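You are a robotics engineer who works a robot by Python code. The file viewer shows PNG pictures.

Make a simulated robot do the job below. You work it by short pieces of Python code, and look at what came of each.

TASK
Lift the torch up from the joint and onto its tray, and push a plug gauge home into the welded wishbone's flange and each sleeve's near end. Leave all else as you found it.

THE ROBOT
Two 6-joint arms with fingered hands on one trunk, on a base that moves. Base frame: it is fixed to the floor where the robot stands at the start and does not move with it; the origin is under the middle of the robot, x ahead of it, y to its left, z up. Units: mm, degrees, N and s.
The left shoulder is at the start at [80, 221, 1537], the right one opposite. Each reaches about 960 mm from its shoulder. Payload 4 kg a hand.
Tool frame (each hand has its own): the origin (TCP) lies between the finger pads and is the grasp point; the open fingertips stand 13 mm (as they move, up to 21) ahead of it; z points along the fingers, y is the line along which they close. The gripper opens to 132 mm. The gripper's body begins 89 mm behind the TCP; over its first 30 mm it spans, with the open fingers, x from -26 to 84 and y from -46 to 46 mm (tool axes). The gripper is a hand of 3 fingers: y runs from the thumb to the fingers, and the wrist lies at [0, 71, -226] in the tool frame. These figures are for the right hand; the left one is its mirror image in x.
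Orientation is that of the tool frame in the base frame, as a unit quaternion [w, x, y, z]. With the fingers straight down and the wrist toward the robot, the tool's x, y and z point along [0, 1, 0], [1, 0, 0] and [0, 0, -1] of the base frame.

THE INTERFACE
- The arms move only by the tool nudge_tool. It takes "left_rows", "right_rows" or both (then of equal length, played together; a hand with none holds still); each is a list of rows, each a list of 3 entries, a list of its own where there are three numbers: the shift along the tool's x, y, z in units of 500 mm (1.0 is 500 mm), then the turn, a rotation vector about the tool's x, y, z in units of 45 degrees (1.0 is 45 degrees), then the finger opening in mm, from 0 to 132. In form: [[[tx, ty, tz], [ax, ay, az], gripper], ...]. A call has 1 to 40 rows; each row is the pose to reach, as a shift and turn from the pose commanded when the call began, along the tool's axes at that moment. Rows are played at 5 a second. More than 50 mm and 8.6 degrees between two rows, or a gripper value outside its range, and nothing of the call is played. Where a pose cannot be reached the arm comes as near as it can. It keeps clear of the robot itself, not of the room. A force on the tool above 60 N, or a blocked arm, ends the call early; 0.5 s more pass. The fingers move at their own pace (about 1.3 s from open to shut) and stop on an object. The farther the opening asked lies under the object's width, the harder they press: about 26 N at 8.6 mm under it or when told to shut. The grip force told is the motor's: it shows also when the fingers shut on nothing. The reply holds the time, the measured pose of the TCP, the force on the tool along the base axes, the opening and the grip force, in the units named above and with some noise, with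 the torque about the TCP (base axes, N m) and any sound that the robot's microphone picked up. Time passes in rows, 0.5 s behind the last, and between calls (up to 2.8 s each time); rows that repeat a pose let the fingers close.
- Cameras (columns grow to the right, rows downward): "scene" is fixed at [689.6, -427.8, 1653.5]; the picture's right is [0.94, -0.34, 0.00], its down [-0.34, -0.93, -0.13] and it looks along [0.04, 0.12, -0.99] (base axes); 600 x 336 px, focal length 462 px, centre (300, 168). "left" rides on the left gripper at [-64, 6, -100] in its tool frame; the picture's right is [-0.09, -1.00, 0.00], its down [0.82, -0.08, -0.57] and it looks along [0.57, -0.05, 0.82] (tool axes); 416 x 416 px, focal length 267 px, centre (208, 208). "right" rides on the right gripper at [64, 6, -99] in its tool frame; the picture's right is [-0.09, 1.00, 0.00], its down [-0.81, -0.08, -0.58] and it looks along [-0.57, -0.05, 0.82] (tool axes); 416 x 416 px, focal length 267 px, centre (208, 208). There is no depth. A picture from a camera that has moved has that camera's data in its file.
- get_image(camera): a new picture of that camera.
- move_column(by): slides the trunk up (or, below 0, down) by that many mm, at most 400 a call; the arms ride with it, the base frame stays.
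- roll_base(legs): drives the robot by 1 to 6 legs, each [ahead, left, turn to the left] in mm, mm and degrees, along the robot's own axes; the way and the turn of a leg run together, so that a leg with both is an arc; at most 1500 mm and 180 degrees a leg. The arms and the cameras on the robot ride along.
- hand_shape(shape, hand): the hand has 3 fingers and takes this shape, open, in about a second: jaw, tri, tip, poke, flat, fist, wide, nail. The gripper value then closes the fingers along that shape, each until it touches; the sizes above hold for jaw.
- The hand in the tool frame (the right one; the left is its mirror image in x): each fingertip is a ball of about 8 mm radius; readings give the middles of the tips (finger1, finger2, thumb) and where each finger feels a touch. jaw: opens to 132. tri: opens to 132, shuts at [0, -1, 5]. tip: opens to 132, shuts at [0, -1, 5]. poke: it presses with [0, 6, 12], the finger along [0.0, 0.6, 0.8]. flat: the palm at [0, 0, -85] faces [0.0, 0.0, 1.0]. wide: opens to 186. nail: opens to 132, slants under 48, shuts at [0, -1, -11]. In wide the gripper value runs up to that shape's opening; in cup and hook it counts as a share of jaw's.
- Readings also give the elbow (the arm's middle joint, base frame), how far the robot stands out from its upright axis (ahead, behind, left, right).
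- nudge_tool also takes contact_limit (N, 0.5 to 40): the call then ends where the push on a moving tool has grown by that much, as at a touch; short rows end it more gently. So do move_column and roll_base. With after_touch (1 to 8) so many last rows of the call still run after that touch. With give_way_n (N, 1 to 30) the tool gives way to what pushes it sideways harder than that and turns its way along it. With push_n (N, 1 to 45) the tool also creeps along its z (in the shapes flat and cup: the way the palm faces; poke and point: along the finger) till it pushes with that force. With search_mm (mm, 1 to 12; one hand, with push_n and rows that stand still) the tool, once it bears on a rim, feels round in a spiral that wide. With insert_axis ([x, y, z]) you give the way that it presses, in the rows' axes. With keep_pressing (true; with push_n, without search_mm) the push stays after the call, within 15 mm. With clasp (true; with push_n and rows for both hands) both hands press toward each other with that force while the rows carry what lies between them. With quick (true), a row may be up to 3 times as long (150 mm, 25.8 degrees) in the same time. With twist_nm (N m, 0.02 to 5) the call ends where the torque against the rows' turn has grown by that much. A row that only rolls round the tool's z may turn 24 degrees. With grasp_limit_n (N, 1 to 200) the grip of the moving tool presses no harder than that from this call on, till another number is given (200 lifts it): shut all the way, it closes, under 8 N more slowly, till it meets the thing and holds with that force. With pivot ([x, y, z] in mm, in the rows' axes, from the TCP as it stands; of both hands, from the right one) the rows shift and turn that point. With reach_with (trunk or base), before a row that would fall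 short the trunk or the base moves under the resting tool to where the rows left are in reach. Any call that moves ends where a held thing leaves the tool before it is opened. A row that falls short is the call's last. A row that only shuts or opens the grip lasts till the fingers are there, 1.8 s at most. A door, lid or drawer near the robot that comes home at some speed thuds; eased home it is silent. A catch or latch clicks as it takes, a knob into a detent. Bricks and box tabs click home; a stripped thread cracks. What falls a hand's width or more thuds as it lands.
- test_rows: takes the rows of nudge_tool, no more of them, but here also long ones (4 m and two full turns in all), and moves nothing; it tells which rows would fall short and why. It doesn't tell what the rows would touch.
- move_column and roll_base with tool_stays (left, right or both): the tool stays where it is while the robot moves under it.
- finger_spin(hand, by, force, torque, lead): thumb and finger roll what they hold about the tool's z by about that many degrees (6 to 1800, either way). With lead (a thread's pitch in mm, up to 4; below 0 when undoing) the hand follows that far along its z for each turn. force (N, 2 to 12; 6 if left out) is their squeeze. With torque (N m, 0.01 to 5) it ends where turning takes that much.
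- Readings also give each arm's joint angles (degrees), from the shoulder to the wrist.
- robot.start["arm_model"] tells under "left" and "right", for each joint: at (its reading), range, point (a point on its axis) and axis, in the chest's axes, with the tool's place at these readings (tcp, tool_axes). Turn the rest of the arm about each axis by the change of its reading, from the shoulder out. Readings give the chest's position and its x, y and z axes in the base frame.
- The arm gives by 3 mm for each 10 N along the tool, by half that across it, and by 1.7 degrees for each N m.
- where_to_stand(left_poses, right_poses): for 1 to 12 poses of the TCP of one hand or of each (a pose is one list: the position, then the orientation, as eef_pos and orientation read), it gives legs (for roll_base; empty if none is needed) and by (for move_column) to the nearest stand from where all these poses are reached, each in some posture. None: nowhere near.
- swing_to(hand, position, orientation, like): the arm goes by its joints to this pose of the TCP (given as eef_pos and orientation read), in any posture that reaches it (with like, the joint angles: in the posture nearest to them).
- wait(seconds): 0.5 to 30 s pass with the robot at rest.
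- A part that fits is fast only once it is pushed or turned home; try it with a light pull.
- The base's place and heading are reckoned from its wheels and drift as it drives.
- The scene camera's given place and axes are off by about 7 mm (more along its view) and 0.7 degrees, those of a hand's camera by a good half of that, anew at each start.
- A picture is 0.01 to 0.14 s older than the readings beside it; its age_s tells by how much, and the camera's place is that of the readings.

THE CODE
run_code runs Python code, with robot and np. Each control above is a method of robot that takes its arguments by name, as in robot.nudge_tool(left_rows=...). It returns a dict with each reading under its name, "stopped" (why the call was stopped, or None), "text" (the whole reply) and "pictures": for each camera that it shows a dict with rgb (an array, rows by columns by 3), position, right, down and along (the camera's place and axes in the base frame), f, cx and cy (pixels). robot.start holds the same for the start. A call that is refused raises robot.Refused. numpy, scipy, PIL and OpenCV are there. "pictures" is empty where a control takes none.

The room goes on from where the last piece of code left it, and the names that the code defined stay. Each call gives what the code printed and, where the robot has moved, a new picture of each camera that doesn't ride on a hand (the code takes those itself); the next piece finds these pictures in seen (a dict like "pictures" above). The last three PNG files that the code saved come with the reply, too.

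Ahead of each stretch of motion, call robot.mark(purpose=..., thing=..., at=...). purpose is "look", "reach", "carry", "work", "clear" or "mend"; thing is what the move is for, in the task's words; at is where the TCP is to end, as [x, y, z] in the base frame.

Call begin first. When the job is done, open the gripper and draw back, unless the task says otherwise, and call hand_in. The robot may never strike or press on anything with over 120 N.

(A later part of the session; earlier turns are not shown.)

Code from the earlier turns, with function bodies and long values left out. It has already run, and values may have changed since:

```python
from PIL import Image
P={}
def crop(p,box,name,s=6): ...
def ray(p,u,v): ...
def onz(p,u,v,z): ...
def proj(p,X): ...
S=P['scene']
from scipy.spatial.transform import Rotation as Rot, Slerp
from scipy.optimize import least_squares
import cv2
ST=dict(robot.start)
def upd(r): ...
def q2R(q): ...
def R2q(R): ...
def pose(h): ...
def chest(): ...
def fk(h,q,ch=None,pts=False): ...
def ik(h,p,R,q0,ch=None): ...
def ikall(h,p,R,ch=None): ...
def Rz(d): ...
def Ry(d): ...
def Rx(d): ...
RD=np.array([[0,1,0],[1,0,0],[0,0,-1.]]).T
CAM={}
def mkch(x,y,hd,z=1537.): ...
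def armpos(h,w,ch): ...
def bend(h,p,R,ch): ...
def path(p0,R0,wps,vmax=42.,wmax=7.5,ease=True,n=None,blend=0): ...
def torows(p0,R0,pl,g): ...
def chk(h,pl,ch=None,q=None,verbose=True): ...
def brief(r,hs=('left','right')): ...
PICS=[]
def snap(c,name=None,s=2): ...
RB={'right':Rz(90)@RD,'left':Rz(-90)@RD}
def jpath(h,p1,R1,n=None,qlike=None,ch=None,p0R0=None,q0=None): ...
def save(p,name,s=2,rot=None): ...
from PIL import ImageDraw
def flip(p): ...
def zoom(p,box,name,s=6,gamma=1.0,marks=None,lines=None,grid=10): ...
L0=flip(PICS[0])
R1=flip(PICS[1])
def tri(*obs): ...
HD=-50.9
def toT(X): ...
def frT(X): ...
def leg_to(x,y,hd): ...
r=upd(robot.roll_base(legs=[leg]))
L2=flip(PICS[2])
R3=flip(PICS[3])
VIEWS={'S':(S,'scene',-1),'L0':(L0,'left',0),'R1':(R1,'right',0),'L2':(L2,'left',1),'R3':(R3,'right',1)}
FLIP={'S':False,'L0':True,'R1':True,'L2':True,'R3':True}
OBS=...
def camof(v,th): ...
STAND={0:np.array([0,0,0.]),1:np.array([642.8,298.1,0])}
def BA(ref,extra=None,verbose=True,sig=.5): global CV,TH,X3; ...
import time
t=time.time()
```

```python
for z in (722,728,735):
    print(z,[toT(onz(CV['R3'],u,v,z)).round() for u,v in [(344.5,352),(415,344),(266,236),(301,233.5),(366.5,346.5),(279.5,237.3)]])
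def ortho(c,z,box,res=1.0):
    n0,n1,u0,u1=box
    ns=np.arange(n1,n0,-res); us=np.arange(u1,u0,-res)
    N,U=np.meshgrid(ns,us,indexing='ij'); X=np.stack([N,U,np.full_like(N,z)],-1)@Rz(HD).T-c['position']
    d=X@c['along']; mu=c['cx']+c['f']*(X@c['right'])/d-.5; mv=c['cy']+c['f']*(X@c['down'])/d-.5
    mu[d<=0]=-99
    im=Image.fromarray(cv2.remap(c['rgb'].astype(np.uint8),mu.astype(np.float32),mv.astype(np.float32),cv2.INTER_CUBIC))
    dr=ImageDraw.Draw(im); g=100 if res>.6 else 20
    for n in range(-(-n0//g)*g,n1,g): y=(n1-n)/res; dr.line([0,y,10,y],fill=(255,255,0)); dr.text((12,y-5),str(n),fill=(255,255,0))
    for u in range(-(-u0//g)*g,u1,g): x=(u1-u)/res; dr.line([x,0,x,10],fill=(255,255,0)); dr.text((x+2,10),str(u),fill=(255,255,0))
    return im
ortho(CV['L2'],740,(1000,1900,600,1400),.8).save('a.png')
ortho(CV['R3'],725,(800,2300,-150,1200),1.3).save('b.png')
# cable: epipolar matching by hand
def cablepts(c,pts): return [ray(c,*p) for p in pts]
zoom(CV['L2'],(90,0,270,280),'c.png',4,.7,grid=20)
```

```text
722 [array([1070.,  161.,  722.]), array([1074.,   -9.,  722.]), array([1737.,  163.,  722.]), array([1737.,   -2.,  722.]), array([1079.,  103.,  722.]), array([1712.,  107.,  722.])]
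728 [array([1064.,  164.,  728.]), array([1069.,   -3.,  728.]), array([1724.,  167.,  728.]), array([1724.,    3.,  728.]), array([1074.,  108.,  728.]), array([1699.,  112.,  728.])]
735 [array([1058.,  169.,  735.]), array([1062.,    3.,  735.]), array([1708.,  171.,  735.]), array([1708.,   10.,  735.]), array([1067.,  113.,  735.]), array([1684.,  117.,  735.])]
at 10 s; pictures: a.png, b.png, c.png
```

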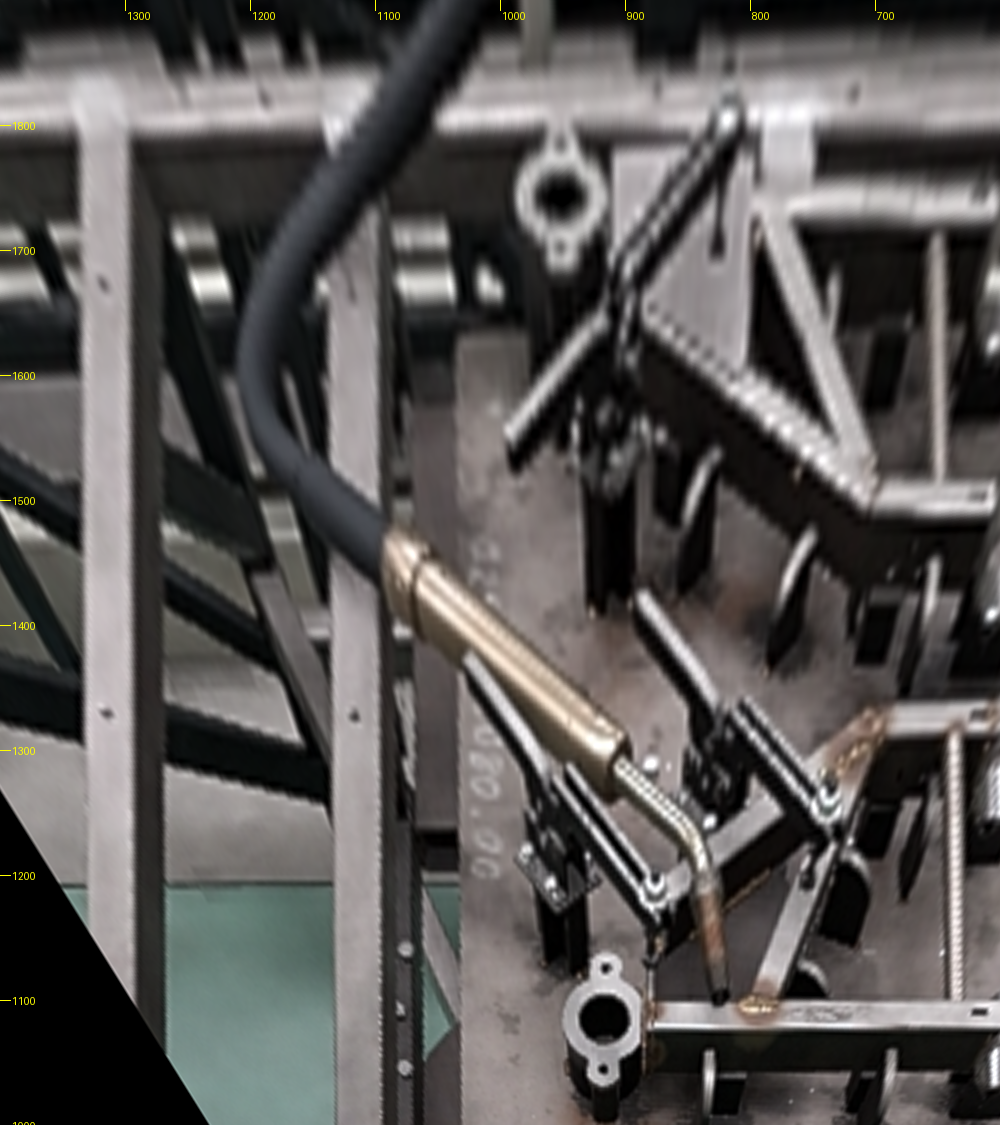

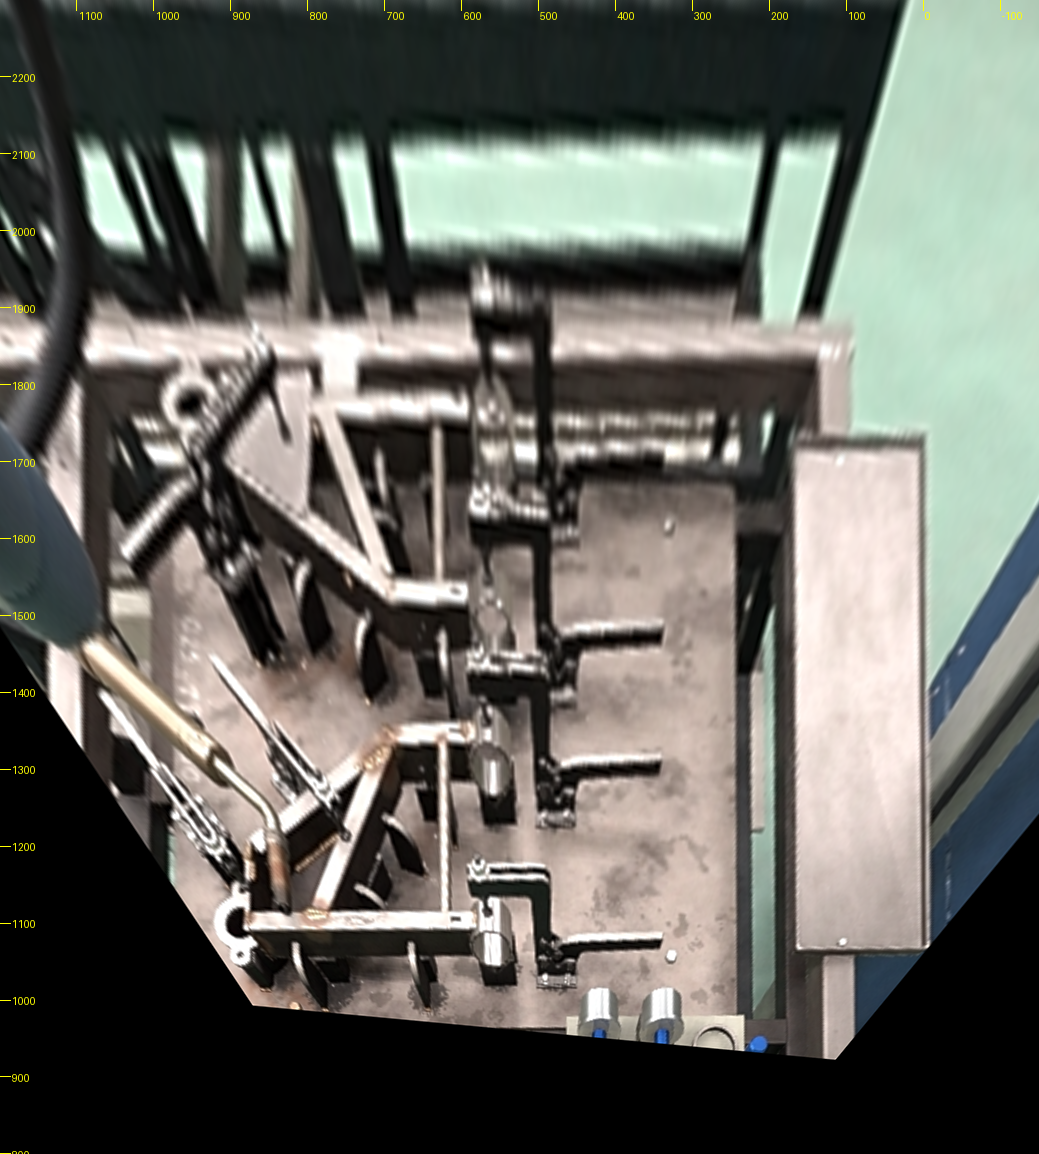

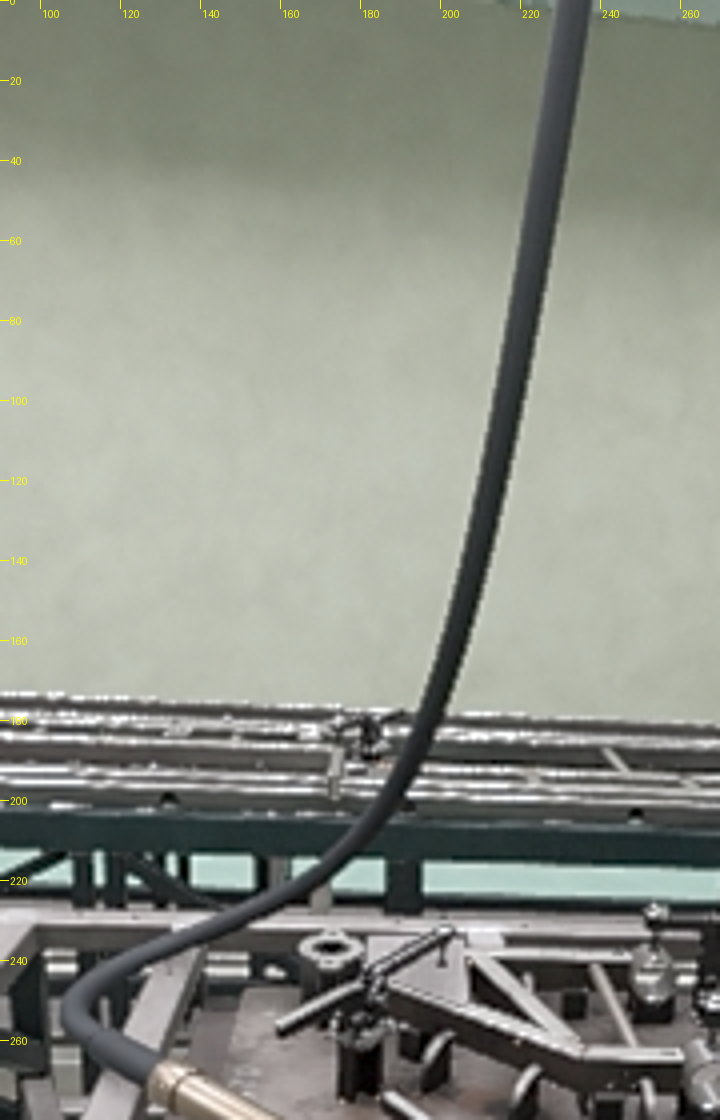

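```python
cl=np.array([(130,270.5),(118,263.5),(109.5,253),(113,246),(125,239),(145,229),(165,220),(180,209),(192,192),(202,165),(212,125),(222,70),(232,5)])
cr1=np.array([(240.5,220),(238.5,212.5),(245,209),(260,206),(275,202),(287,197),(293,188),(297,165),(299,120),(302,60),(304,5)])
def dens(c,k=40): return np.concatenate([np.linspace(c[i],c[i+1],k) for i in range(len(c)-1)])
D=dens(cr1)
for p in cl:
    best=min((tri((CV['L2'],*p),(CV['R1'],*q)) for q in D),key=lambda t:t[1].sum()); print(p,toT(best[0]).round(),best[1].round(1))
# post
print('post',toT(onz(camof('S',TH)|{} ,0,0,0)).round())
e=TH['st0']
for nm,(u,v) in dict(post=(610/2,445/2),w1=(505/2,465/2),w2=(400/2,525/2),leg=(545/2,165/2)).items():
    X=onz(P['right'],u,v,0); print(nm,toT(Rz(e[2])@X+[e[0],e[1],0]).round())
print('robot',toT([642.8,298.1,0]))
```

```text
[130.  270.5] [1447. 1085.  740.] [3.9 3.9]
[118.  263.5] [1509. 1142.  728.] [0.2 0.2]
[109.5 253. ] [1572. 1189.  739.] [0.2 0.2]
[113. 246.] [1638. 1192.  738.] [0.2 0.2]
[125. 239.] [1695. 1156.  745.] [0.3 0.3]
[145. 229.] [1751. 1078.  773.] [0.2 0.2]
[165. 220.] [1734.  988.  825.] [0.1 0.1]
[180. 209.] [1677.  922.  896.] [0.6 0.6]
[192. 192.] [1616.  876.  985.] [0.4 0.4]
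[202. 165.] [1571.  845. 1099.] [1. 1.]
[212. 125.] [1529.  821. 1239.] [1.3 1.3]
[222.  70.] [1498.  803. 1399.] [0.6 0.6]
[232.   5.] [1472.  790. 1561.] [0.5 0.5]
post [-613.  386.    0.]
post [1427. -124.    0.]
w1 [1310. -334.    0.]
w2 [1283. -653.    0.]
leg [845. 113.   0.]
robot [174.059 686.847   0.   ]
at 10 s; pictures: none, as the robot has not moved
```

```python
S1=seen['scene'] if 'scene' in seen else None
S1=robot.get_image(camera='scene')['pictures']['scene']
def withimg(c,p): q=dict(c); q['rgb']=p['rgb']; return q
cs=withimg(CV['S'],S1)
zoom(cs,(100,0,340,130),'a.png',5,.6,grid=20)
zoom(P['left'],(260,0,416,200),'b.png',5,.6,grid=20)
zoom(S,(0,60,170,270),'c.png',5,.6,grid=20)
th=dict(TH); th['st0']=np.zeros(3); S0=camof('S',th)
print('estop',tri((S0,73.3,104.8),(P['left'],326,143.3)),'led',tri((S0,100,186.7),(P['left'],361,47)))
```

```text
estop (array([167.153, 119.482, 295.556]), array([4.439, 4.439])) led (array([ 171.391, -141.915,  302.203]), array([2.375, 2.375]))
at 10 s; pictures: a.png, b.png, c.png
```

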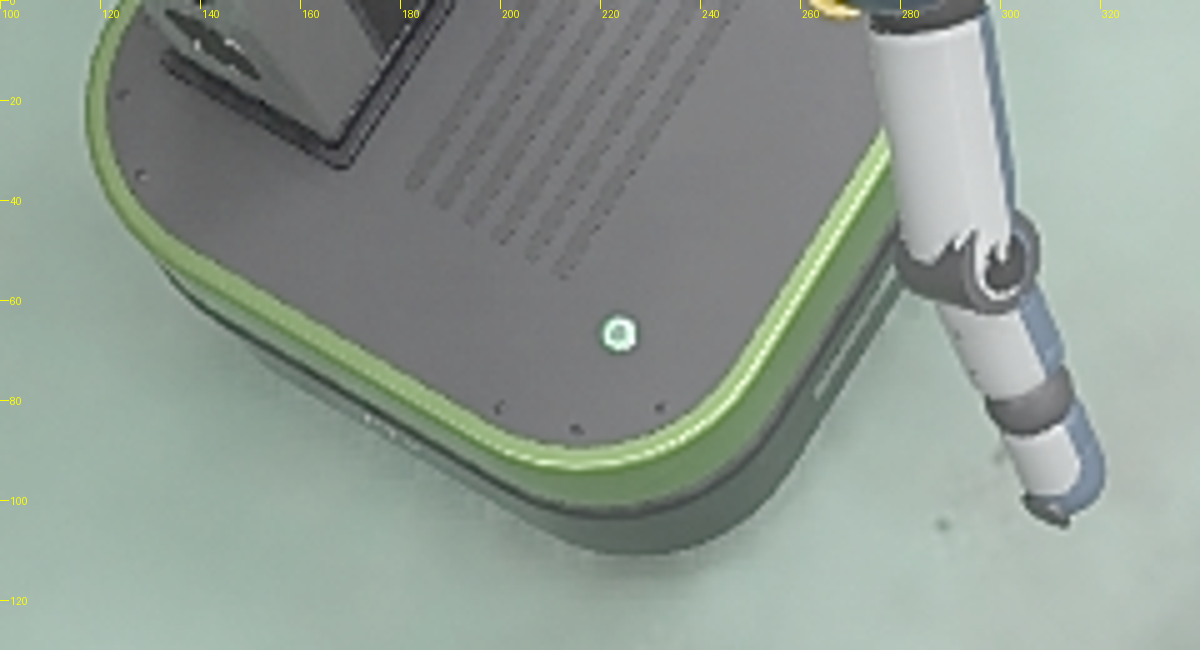

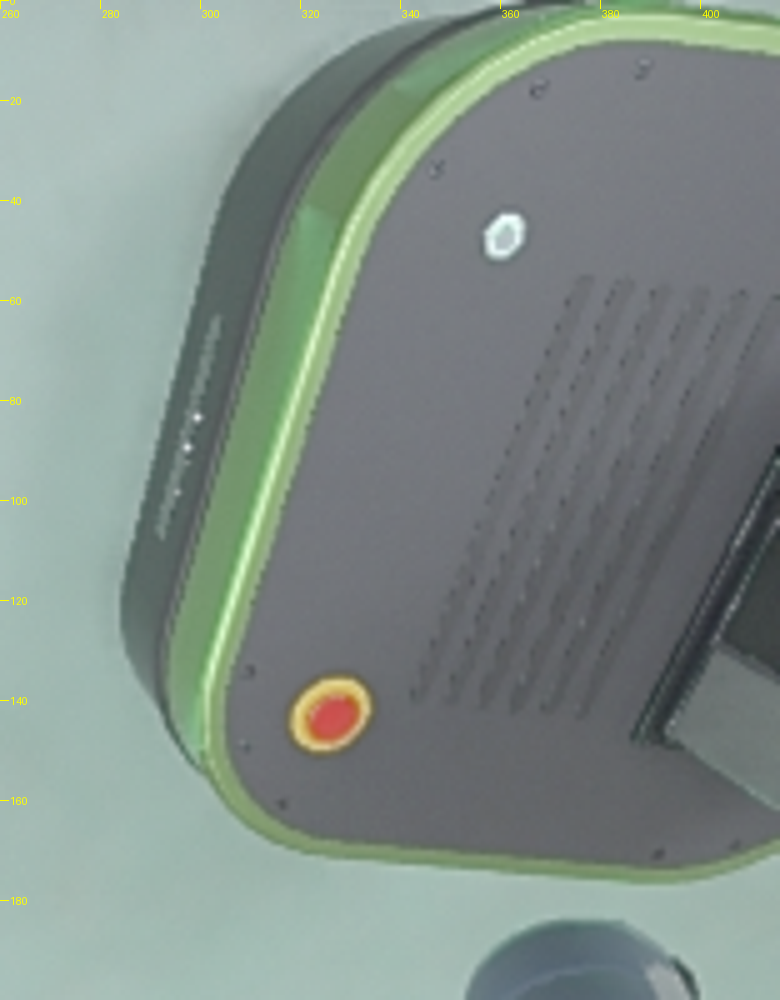

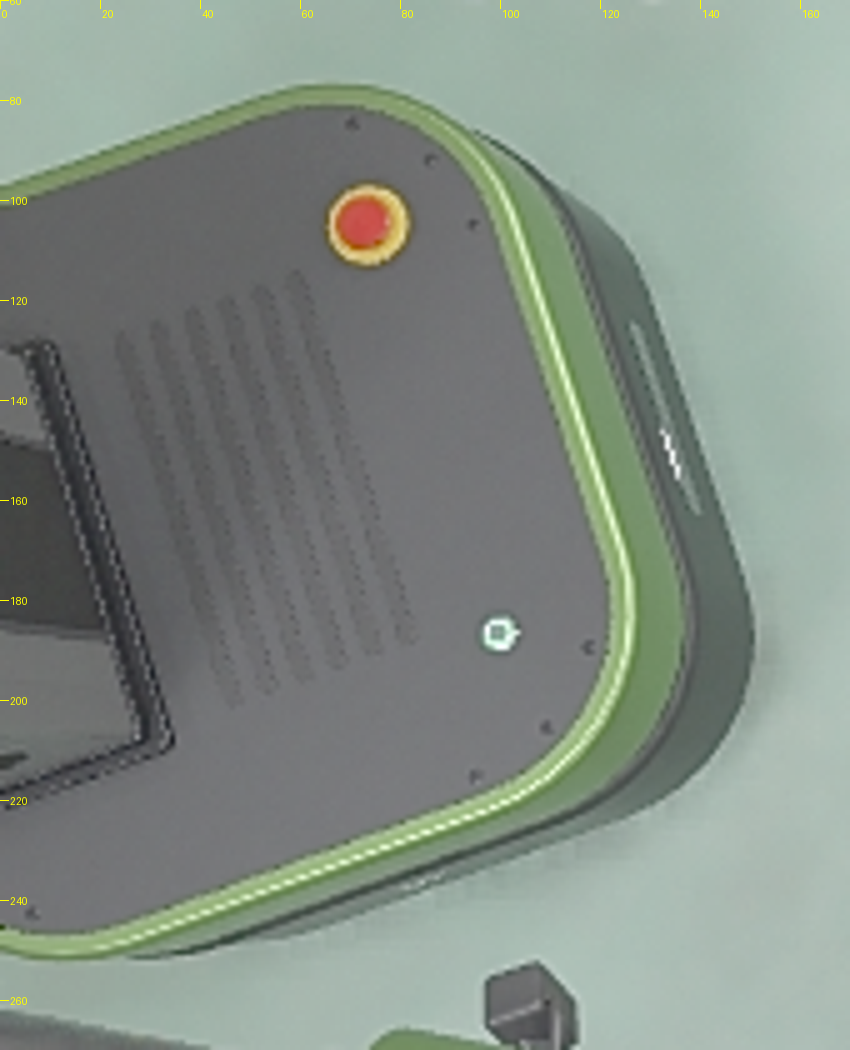

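```python
def chT(nb,ub,zs):
    X=frT([nb,ub,0]); return mkch(X[0],X[1],HD,zs)
def RT(yaw,pitch,roll=0):  # right hand pose B, in base frame
    return Rz(HD)@Rz(yaw)@Rx(roll)@Ry(-pitch)@RB['right']
def tst(nm,h,pT,R,ch,q0=(-11,20,0,100,-47,-80,-87)):
    q,e=ik(h,frT(pT),R,q0,ch); el=fk(h,q,ch,True)[2][3]
    print('%-10s'%nm,q.round(),'err %.0f'%e,'elbow',toT(el).round())
for zs in (1170,1220):
    print(zs)
    c=chT(630,910,zs)
    tst('pre','right',np.array([1385,1015,741])-170*toT(RT(49,25)[:,2]),RT(49,25),c)
    tst('pick','right',[1385,1015,741],RT(49,25),c)
    tst('lift','right',[1385,1015,920],RT(49,25),c)
    c=chT(630,470,zs)
    tst('over','right',[1420,75,920],RT(0,25),c)
    tst('place','right',[1445,75,745],RT(0,25),c)
for nb,ub,zs in ((630,470,1400),(560,600,1400),(560,600,1330),(520,650,1350)):
    print(nb,ub,zs); c=chT(nb,ub,zs)
    for pt in (10,):
        tst('g1','right',[905,425,762],RT(0,pt),c);tst('g2','right',[905,350,762],RT(0,pt),c);tst('g2up','right',[905,350,880],RT(0,pt),c)
        tst('s1','right',[1050,566,700],RT(0,pt),c);tst('s2','right',[1295,566,700],RT(0,pt),c);tst('s2up','right',[1240,566,860],RT(0,pt),c)
    tst('g3','right',[880,263,800],RT(0,0),c);tst('g3up','right',[880,263,930],RT(0,0),c);tst('fl','right',[1140,918,735],RT(40,0),c);tst('flup','right',[1140,918,930],RT(40,0),c)
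RLp=Rz(-10)@Ry(-50)@Rz(180)@RD
print(ikall('left',np.array([600,300,1477.]),RLp,mkch(0,0,0)))
```

```text
1170
pre        [ -26.   41.    0.   87.  -27.  -90. -114.] err 0 elbow [960. 809. 915.]
pick       [-28.  44.   0.  54. -32. -65. -97.] err 0 elbow [966. 827. 930.]
lift       [ -28.   53.    0.   69.  -29.  -85. -109.] err 0 elbow [995. 842. 977.]
over       [  10.   51.    0.   72.  -35.  -92. -102.] err 0 elbow [1023.  197.  967.]
place      [  9.  48.   0.  49. -38. -70. -85.] err 0 elbow [1010.  201.  948.]
1220
pre        [ -26.   37.    0.   85.  -27.  -85. -111.] err 0 elbow [944. 802. 947.]
pick       [-28.  45.   0.  45. -35. -58. -91.] err 0 elbow [968. 828. 982.]
lift       [ -28.   50.    0.   67.  -29.  -80. -106.] err 0 elbow [ 984.  836. 1007.]
over       [ 10.  48.   0.  70. -35. -87. -99.] err 0 elbow [1010.  199.  997.]
place      [  9.  49.   0.  38. -41. -63. -79.] err 0 elbow [1014.  201. 1003.]
630 470 1400
g1         [ -57.  -14.    0.  103.  -31. -115.  -36.] err 10 elbow [ 681.  202. 1028.]
g2         [ -48.  -23.    0.  110.  -34. -110.  -44.] err 0 elbow [ 638.  169. 1040.]
g2up       [ -42.  -27.    0.  130.  -38. -115.  -59.] err 36 elbow [ 609.  158. 1050.]
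s1         [-52.  22.   0.  49. -30. -99. -31.] err 0 elbow [ 820.  391. 1068.]
s2         [-35.  47.   0.  12. -38. -73. -36.] err 85 elbow [ 958.  422. 1174.]
s2up       [ -38.   44.    0.   39.  -37. -102.  -50.] err 0 elbow [ 937.  429. 1159.]
g3         [ -26.  -30.    0.  121.  -37. -108.  -70.] err 0 elbow [ 573.  181. 1056.]
g3up       [ -20.  -32.    0.  142.  -41. -115.  -88.] err 29 elbow [ 555.  194. 1062.]
fl         [-61.  54.   0.  12. -38. -68. -53.] err 172 elbow [ 867.  535. 1210.]
flup       [-62.  67.   0.  12. -36. -84. -62.] err 106 elbow [ 881.  567. 1287.]
560 600 1400
g1         [-27. -19.   0. 107. -40. -99. -61.] err 0 elbow [ 563.  340. 1034.]
g2         [-10. -23.   0. 110. -41. -87. -74.] err 0 elbow [ 532.  360. 1040.]
g2up       [ -10.  -23.    0.  129.  -42. -102.  -87.] err 0 elbow [ 533.  360. 1040.]
s1         [-35.  14.   0.  61. -37. -93. -48.] err 0 elbow [ 747.  454. 1047.]
s2         [-22.  47.   0.  12. -43. -66. -44.] err 85 elbow [ 920.  492. 1174.]
s2up       [-25.  42.   0.  44. -40. -95. -62.] err 0 elbow [ 894.  496. 1146.]
g3         [  11.  -21.    0.  116.  -39.  -86. -101.] err 0 elbow [ 542.  399. 1037.]
g3up       [  11.  -18.    0.  135.  -41. -104. -116.] err 0 elbow [ 565.  395. 1032.]
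fl         [-52.  52.   0.  12. -41. -66. -60.] err 121 elbow [ 837.  631. 1200.]
flup       [-52.  65.   0.  12. -39. -83. -71.] err 51 elbow [ 859.  663. 1280.]
560 600 1330
g1         [ -27.  -20.    0.  119.  -41. -107.  -69.] err 0 elbow [561. 338. 965.]
g2         [-10. -24.   0. 122. -41. -95. -81.] err 0 elbow [528. 359. 972.]
g2up       [ -10.  -19.    0.  139.  -45. -111.  -96.] err 0 elbow [556. 364. 964.]
s1         [ -35.   11.    0.   77.  -38. -104.  -56.] err 0 elbow [731. 442. 970.]
s2         [-22.  52.   0.  12. -42. -72. -48.] err 51 elbow [ 935.  501. 1129.]
s2up       [ -25.   40.    0.   58.  -41. -105.  -70.] err 0 elbow [ 888.  493. 1070.]
g3         [  11.  -20.    0.  127.  -39.  -96. -109.] err 0 elbow [547. 398. 966.]
g3up       [  11.  -11.    0.  143.  -44. -115. -126.] err 0 elbow [605. 387. 955.]
fl         [-52.  57.   0.  12. -40. -72. -64.] err 92 elbow [ 846.  644. 1156.]
flup       [-52.  71.   0.  12. -39. -89. -74.] err 36 elbow [ 864.  671. 1243.]
520 650 1350
g1         [-14. -17.   0. 114. -41. -97. -78.] err 0 elbow [532. 413. 980.]
g2         [  2. -18.   0. 114. -40. -86. -89.] err 0 elbow [522. 433. 982.]
g2up       [   2.  -14.    0.  132.  -41. -102. -103.] err 0 elbow [545. 432. 978.]
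s1         [-27.  13.   0.  71. -39. -95. -59.] err 0 elbow [711. 485. 994.]
s2         [-17.  51.   0.  12. -43. -66. -50.] err 76 elbow [ 902.  522. 1145.]
s2up       [-19.  45.   0.  46. -41. -96. -70.] err 0 elbow [ 877.  525. 1113.]
g3         [  19.  -13.    0.  117.  -37.  -89. -114.] err 0 elbow [558. 445. 976.]
g3up       [  19.   -5.    0.  133.  -40. -108. -129.] err 0 elbow [604. 429. 974.]
fl         [-47.  55.   0.  12. -41. -68. -66.] err 91 elbow [ 824.  671. 1166.]
flup       [-48.  69.   0.  12. -39. -85. -77.] err 30 elbow [ 846.  699. 1252.]
[array([  20.819,   31.531,    0.   ,  138.335, -148.801,   81.482,   -5.284])]
at 10 s; pictures: none, as the robot has not moved
```

```python
def relpose(pT,R,nb,ub,zs):
    """pose given in the table frame for a planned stand -> same pose relative to the robot as it stands now"""
    c1,C1=chT(nb,ub,zs); x,y,h=ST['robot x, y, heading']; c0,C0=mkch(x,y,h,ST['chest position'][2])
    return C0@C1.T@(frT(pT)-c1)+c0, C0@C1.T@R
for a in (50,60,70):
  for t in (50,60):
    R=Rz(-10)@Ry(-t)@Rz(-90-a)@RD
    q,e=ik('left',np.array([600,300,1477.]),R,[10,30,0,130,0,-80,-150],mkch(0,0,0))
    al=R@CAM['left'][1][:,2]; print(a,t,q.round(),round(e),'cam heading',np.degrees(np.arctan2(al[1],al[0])).round(),'pitch',np.degrees(np.arcsin(al[2])).round())
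```

```text
50 50 [  13.   33.    0.  140.   -2.  -90. -150.] 0 cam heading -34.0 pitch -12.0
50 60 [  14.   25.    0.  143.   -1.  -76. -146.] 0 cam heading -34.0 pitch -3.0
60 50 [  15.   32.    0.  140.    6.  -86. -158.] 0 cam heading -39.0 pitch -16.0
60 60 [  16.   24.    0.  143.    7.  -72. -156.] 0 cam heading -38.0 pitch -7.0
70 50 [  17.   32.    0.  140.   14.  -84. -167.] 0 cam heading -43.0 pitch -20.0
70 60 [  18.   24.    0.  142.   16.  -69. -167.] 0 cam heading -42.0 pitch -11.0
at 10 s; pictures: none, as the robot has not moved
```

```python
x,y,h=ST['robot x, y, heading']; c0,C0=mkch(x,y,h,ST['chest position'][2])
tl=(c0+C0@np.array([570,290,-130.]),C0@Rz(-10)@Ry(-38)@Rz(-90-62)@RD)
Rg=RT(49,25); preT=np.array([1385,1015,741])-170*toT(Rg[:,2])
tr=relpose(preT,Rg,630,910,1200)
pL=jpath('left',*tl,qlike=[15,32,0,135,6,-95,-158]); pR=jpath('right',*tr)
n=max(len(pL),len(pR)); pL=jpath('left',*tl,qlike=[15,32,0,135,6,-95,-158],n=n); pR=jpath('right',*tr,n=n)
Q,_=chk('left',pL);chk('right',pR); print('left elbow',fk('left',Q[-1],None,True)[2][3]-c0)
print(np.array([np.r_[toT(a[0]),toT(b[0])] for a,b in zip(pL,pR)]).round())
rl=torows(*pose('left'),pL,132); rr=torows(*pose('right'),pR,132)
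tt=robot.test_rows(left_rows=rl,right_rows=rr)['text']; print(tt)
if tt.startswith('every row'):
    robot.mark(purpose='reach',thing='torch',at=frT(preT).round().tolist())
    r=upd(robot.nudge_tool(left_rows=rl,right_rows=rr)); brief(r)
    if not r['stopped']:
        T=frT([630,910,0]); leg=leg_to(T[0],T[1],HD); print(T,leg)
        r=upd(robot.roll_base(legs=[leg])); brief(r); print(r['stands out'],toT([*r['robot x, y, heading'][:2],0]))
        a=snap('left');b=snap('right'); save(a,'left.png',2,0); save(b,'right.png',2,180)
```

```text
left jpath end [  12.   27.    0.  141.    4.  -93. -164.] err 0.0
right jpath end [ -25.   39.    0.   86.  -27.  -87. -112.] err 0.0
left jpath end [  12.   27.    0.  141.    4.  -93. -164.] err 0.0
right jpath end [ -25.   39.    0.   86.  -27.  -87. -112.] err 0.0
left maxerr 0.0 min [ -11.    2.    0.  133.  -40.  -95. -164.] max [ 12.  27.   0. 141.   4. -93. -95.] end [  12.   27.    0.  141.    4.  -93. -164.] maxstep 9.0
right maxerr 0.0 min [ -25.    3.    0.   86.  -47.  -99. -112.] max [-12.  39.   0. 129. -27. -87. -88.] end [ -25.   39.    0.   86.  -27.  -87. -112.] maxstep 5.0
left elbow [ 379.237  -37.651 -317.037]
[[ 713.  894. 1197.  723.  476. 1190.]
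 [ 720.  896. 1214.  741.  495. 1188.]
 [ 728.  901. 1239.  766.  523. 1186.]
 [ 735.  909. 1265.  789.  552. 1187.]
 [ 739.  919. 1290.  810.  583. 1189.]
 [ 742.  931. 1314.  829.  615. 1194.]
 [ 744.  943. 1338.  846.  647. 1200.]
 [ 745.  957. 1362.  860.  681. 1209.]
 [ 745.  971. 1385.  872.  715. 1220.]
 [ 744.  981. 1400.  879.  739. 1228.]
 [ 744.  985. 1407.  881.  749. 1232.]]
every row is in reach
left fingertips at the last pose, as now bent (base frame): [[1188.0, 78.0, 1359.0], [1174.0, 59.0, 1366.0], [1293.0, 14.0, 1444.0]]
right fingertips at the last pose, as now bent (base frame): [[1129.0, -138.0, 1222.0], [1151.0, -138.0, 1232.0], [1137.0, -287.0, 1228.0]]
t 13.4 stopped: None
left [1235.7, 43.3, 1406.9] [0.006, -0.46, 0.826, -0.326] F [0.6, 0.0, -0.6] T [0.02, -0.01, -0.01] w 131.9 0.1 q [12.9, 27.0, 0.0, 141.6, 4.4, -93.2, -163.4]
right [1137.4, -211.6, 1230.1] [0.215, 0.009, 0.977, -0.003] F [-0.2, -0.7, -0.3] T [-0.01, 0.03, -0.03] w 132.1 0.0 q [-25.8, 38.9, 0.0, 86.6, -27.8, -87.2, -112.5]
base [642.8, 298.0, -50.0] chest [644.9, 295.6, 1536.9]
  > left joints allow a turn about the tool's z of: [10.0, -50.0]
  > right joints allow a turn about the tool's z of: [50.0, -50.0]
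[1103.528   85.006    0.   ] [457.60718113345183, 219.63104627907603, -0.8999999999999986]
t 17.0 stopped: None
left [1699.7, -178.5, 1407.9] [0.004, -0.455, 0.828, -0.327] F [0.3, -0.5, 0.1] T [0.0, 0.0, -0.02] w 131.9 0.1 q [12.9, 26.9, 0.0, 141.7, 4.4, -93.2, -163.4]
right [1599.2, -433.3, 1230.1] [0.215, 0.012, 0.977, -0.004] F [0.8, 0.4, 0.0] T [0.0, 0.01, 0.0] w 132.1 0.1 q [-25.8, 38.8, 0.0, 86.7, -27.7, -87.3, -112.5]
base [1110.5, 85.0, -50.7] chest [1112.7, 80.0, 1535.7]
[780.0, 290.0, 388.0, 316.0] [634.402 915.407   0.   ]
pic 4 left [1702.7  -73.9 1465.4] [-0.045 -0.893 -0.448]
pic 5 right [1498.8 -423.9 1294.4] [ 0.862 -0.078 -0.5  ]
at 17 s; pictures: scene, left.png, right.png
```

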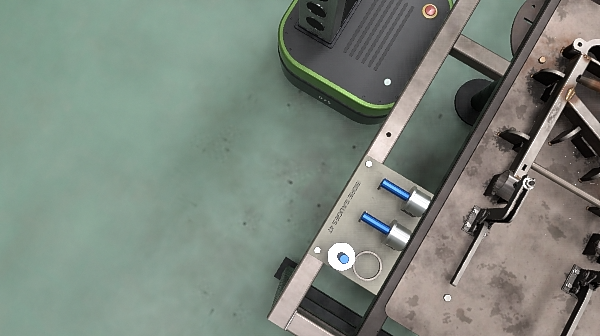

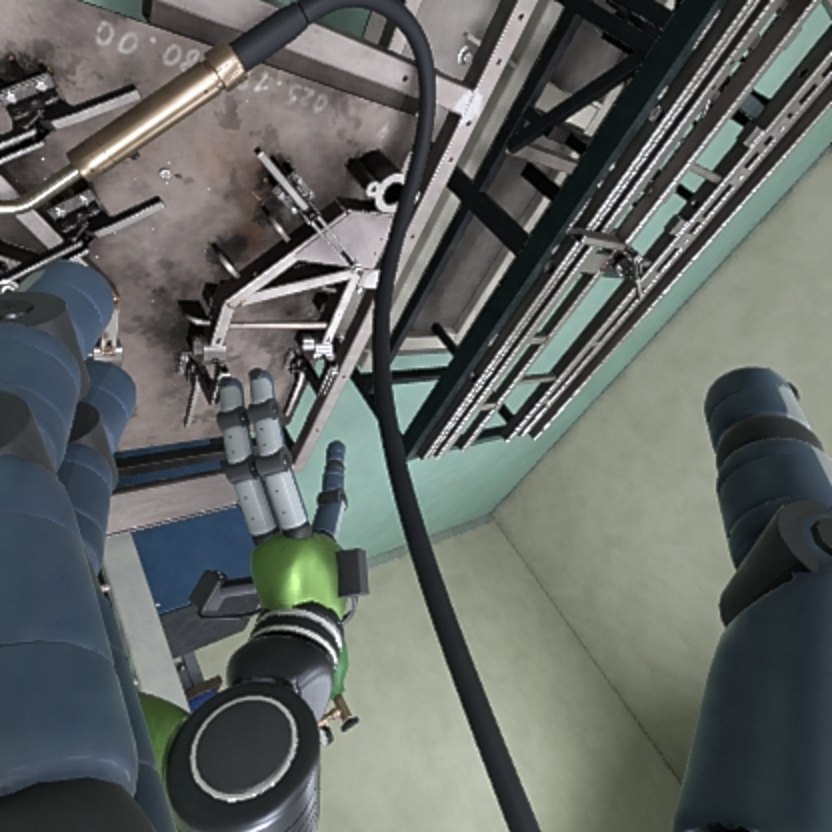

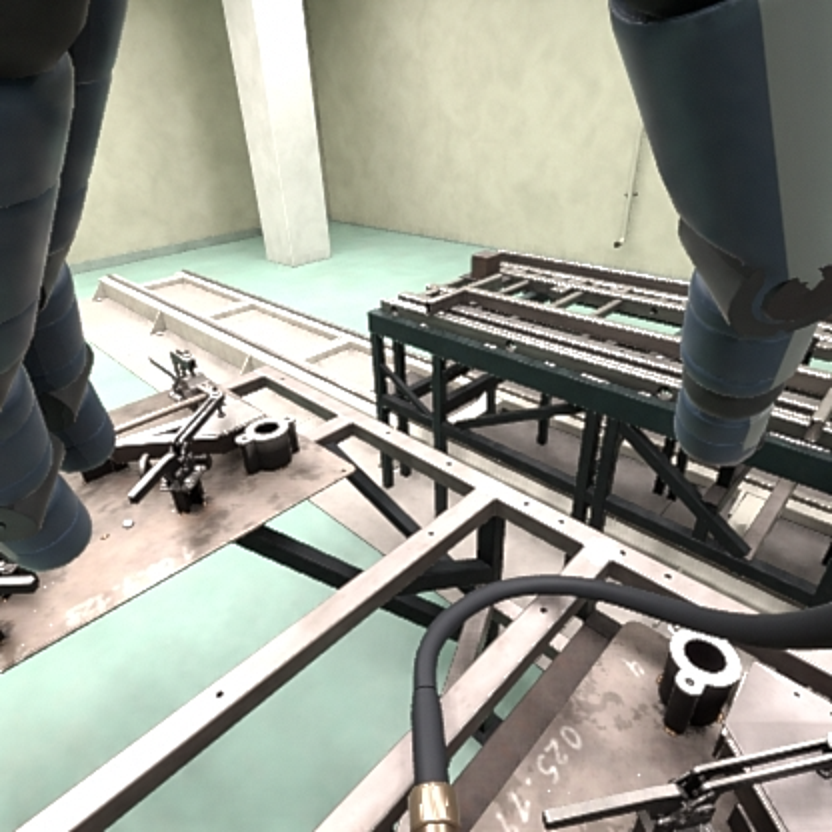

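```python
r=upd(robot.move_column(by=-335)); brief(r); print(r['stands out'])
a=snap('left');b=snap('right'); 
L4=PICS[4];R5=flip(PICS[5]);L6=PICS[6];R7=flip(PICS[7])
zoom(L6,(0,0,416,416),'left.png',2.5,.8,grid=20); zoom(R7,(0,0,416,416),'right.png',2.5,.9,grid=20)
```

```text
t 21.8 stopped: None
left [1702.3, -180.4, 1072.6] [0.004, -0.456, 0.828, -0.326] F [-0.3, 0.0, 0.9] T [0.01, -0.02, -0.05] w 131.9 0.1 q [12.8, 26.5, 0.0, 141.6, 4.3, -92.7, -163.4]
right [1600.9, -433.9, 896.1] [0.214, 0.013, 0.977, -0.004] F [-0.2, 0.6, 0.3] T [0.02, -0.01, -0.01] w 132.1 0.0 q [-25.7, 38.8, 0.0, 86.4, -27.7, -87.0, -112.4]
base [1110.6, 84.9, -50.7] chest [1115.2, 80.1, 1203.7]
[782.0, 290.0, 388.0, 315.0]
pic 6 left [1703.9  -74.2 1129.3] [-0.047 -0.893 -0.448]
pic 7 right [1499.4 -425.2  958.7] [ 0.862 -0.077 -0.502]
at 22 s; pictures: scene, left.png, right.png
```

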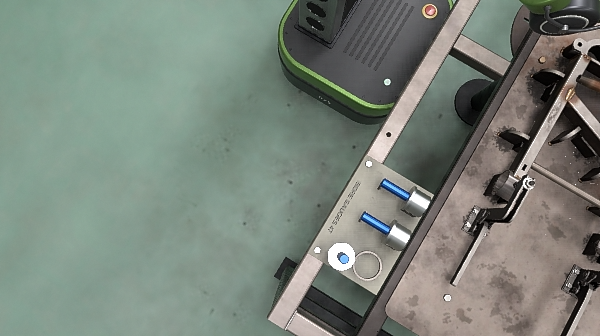

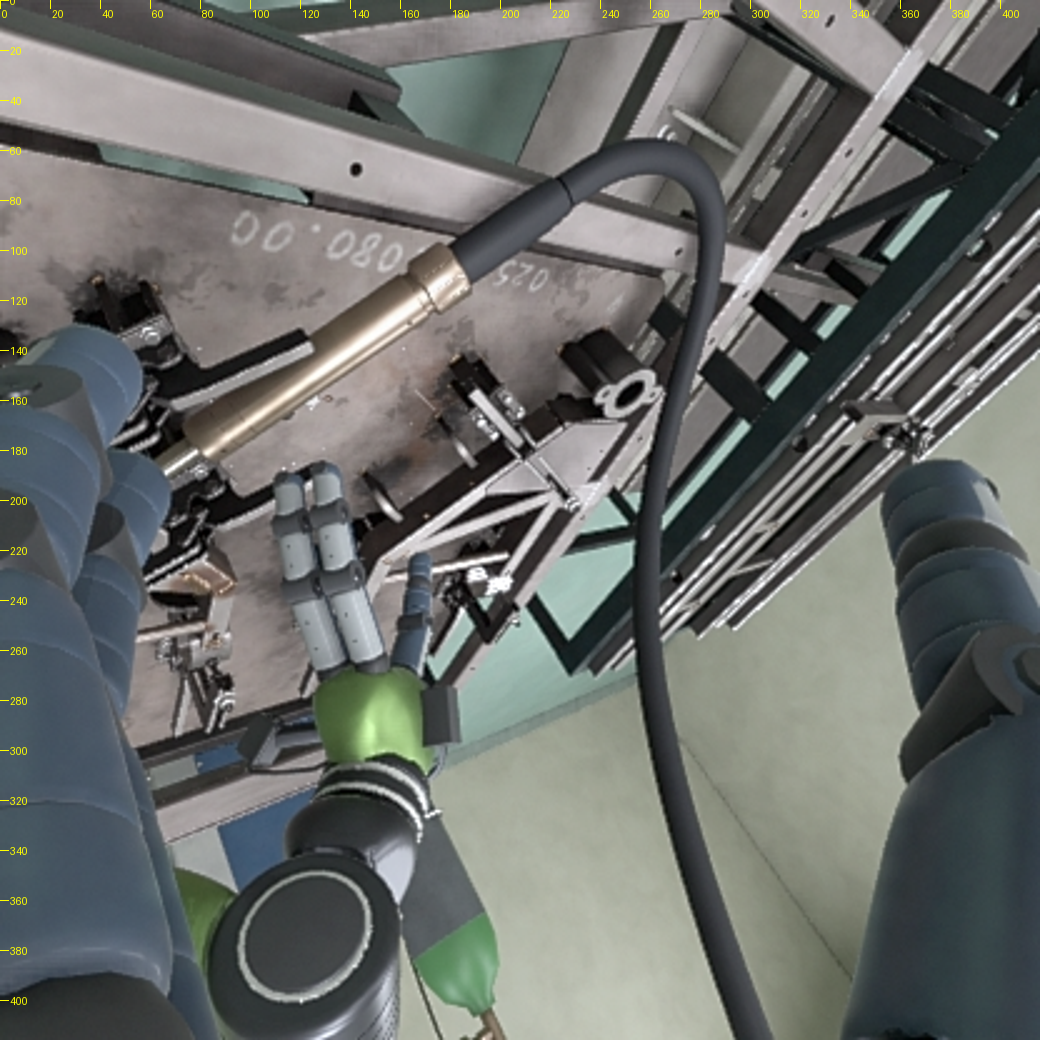

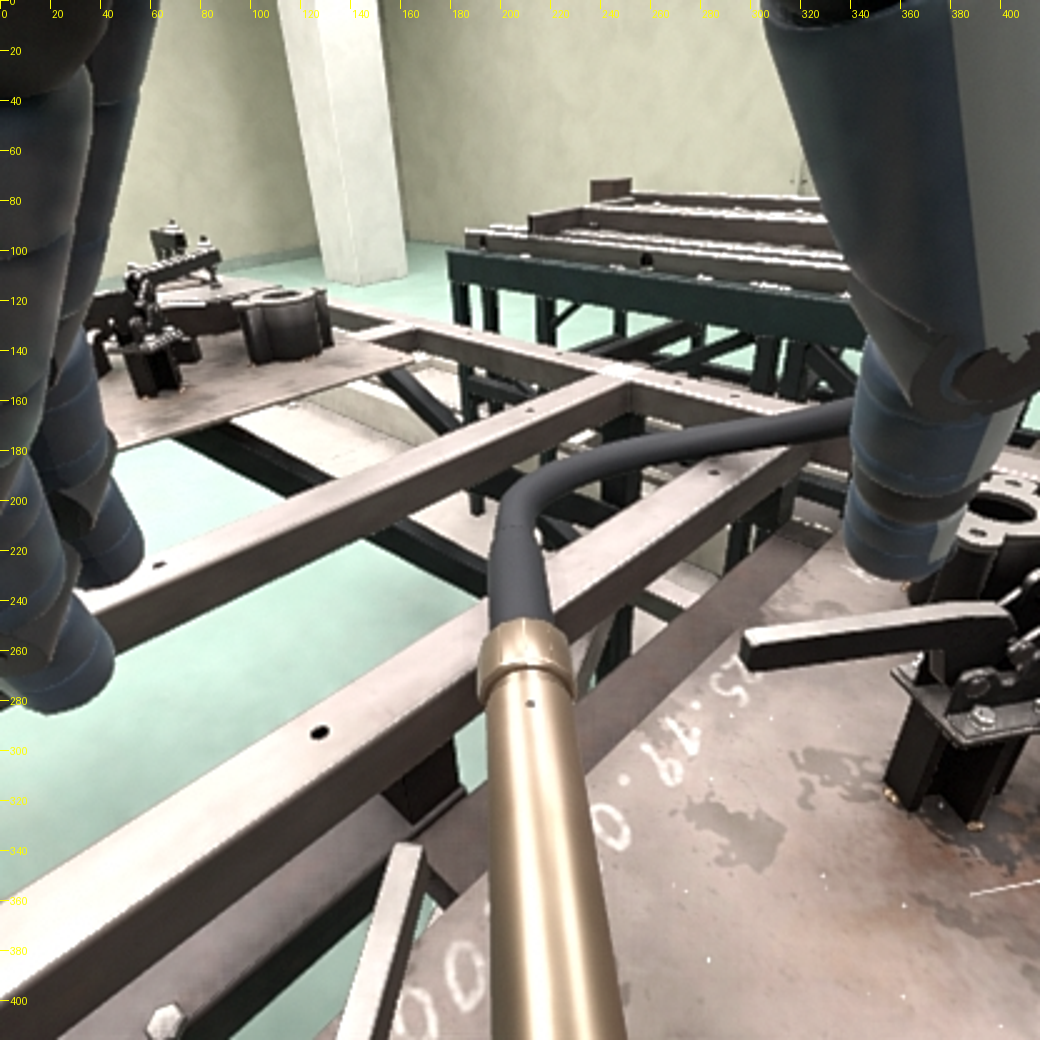

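```python
zoom(L6,(50,60,240,220),'a.png',6,.8); zoom(R7,(110,190,330,416),'b.png',5,.9); zoom(L4,(0,0,200,140),'c.png',6,.8)
```

```text
at 22 s; pictures: a.png, b.png, c.png
```

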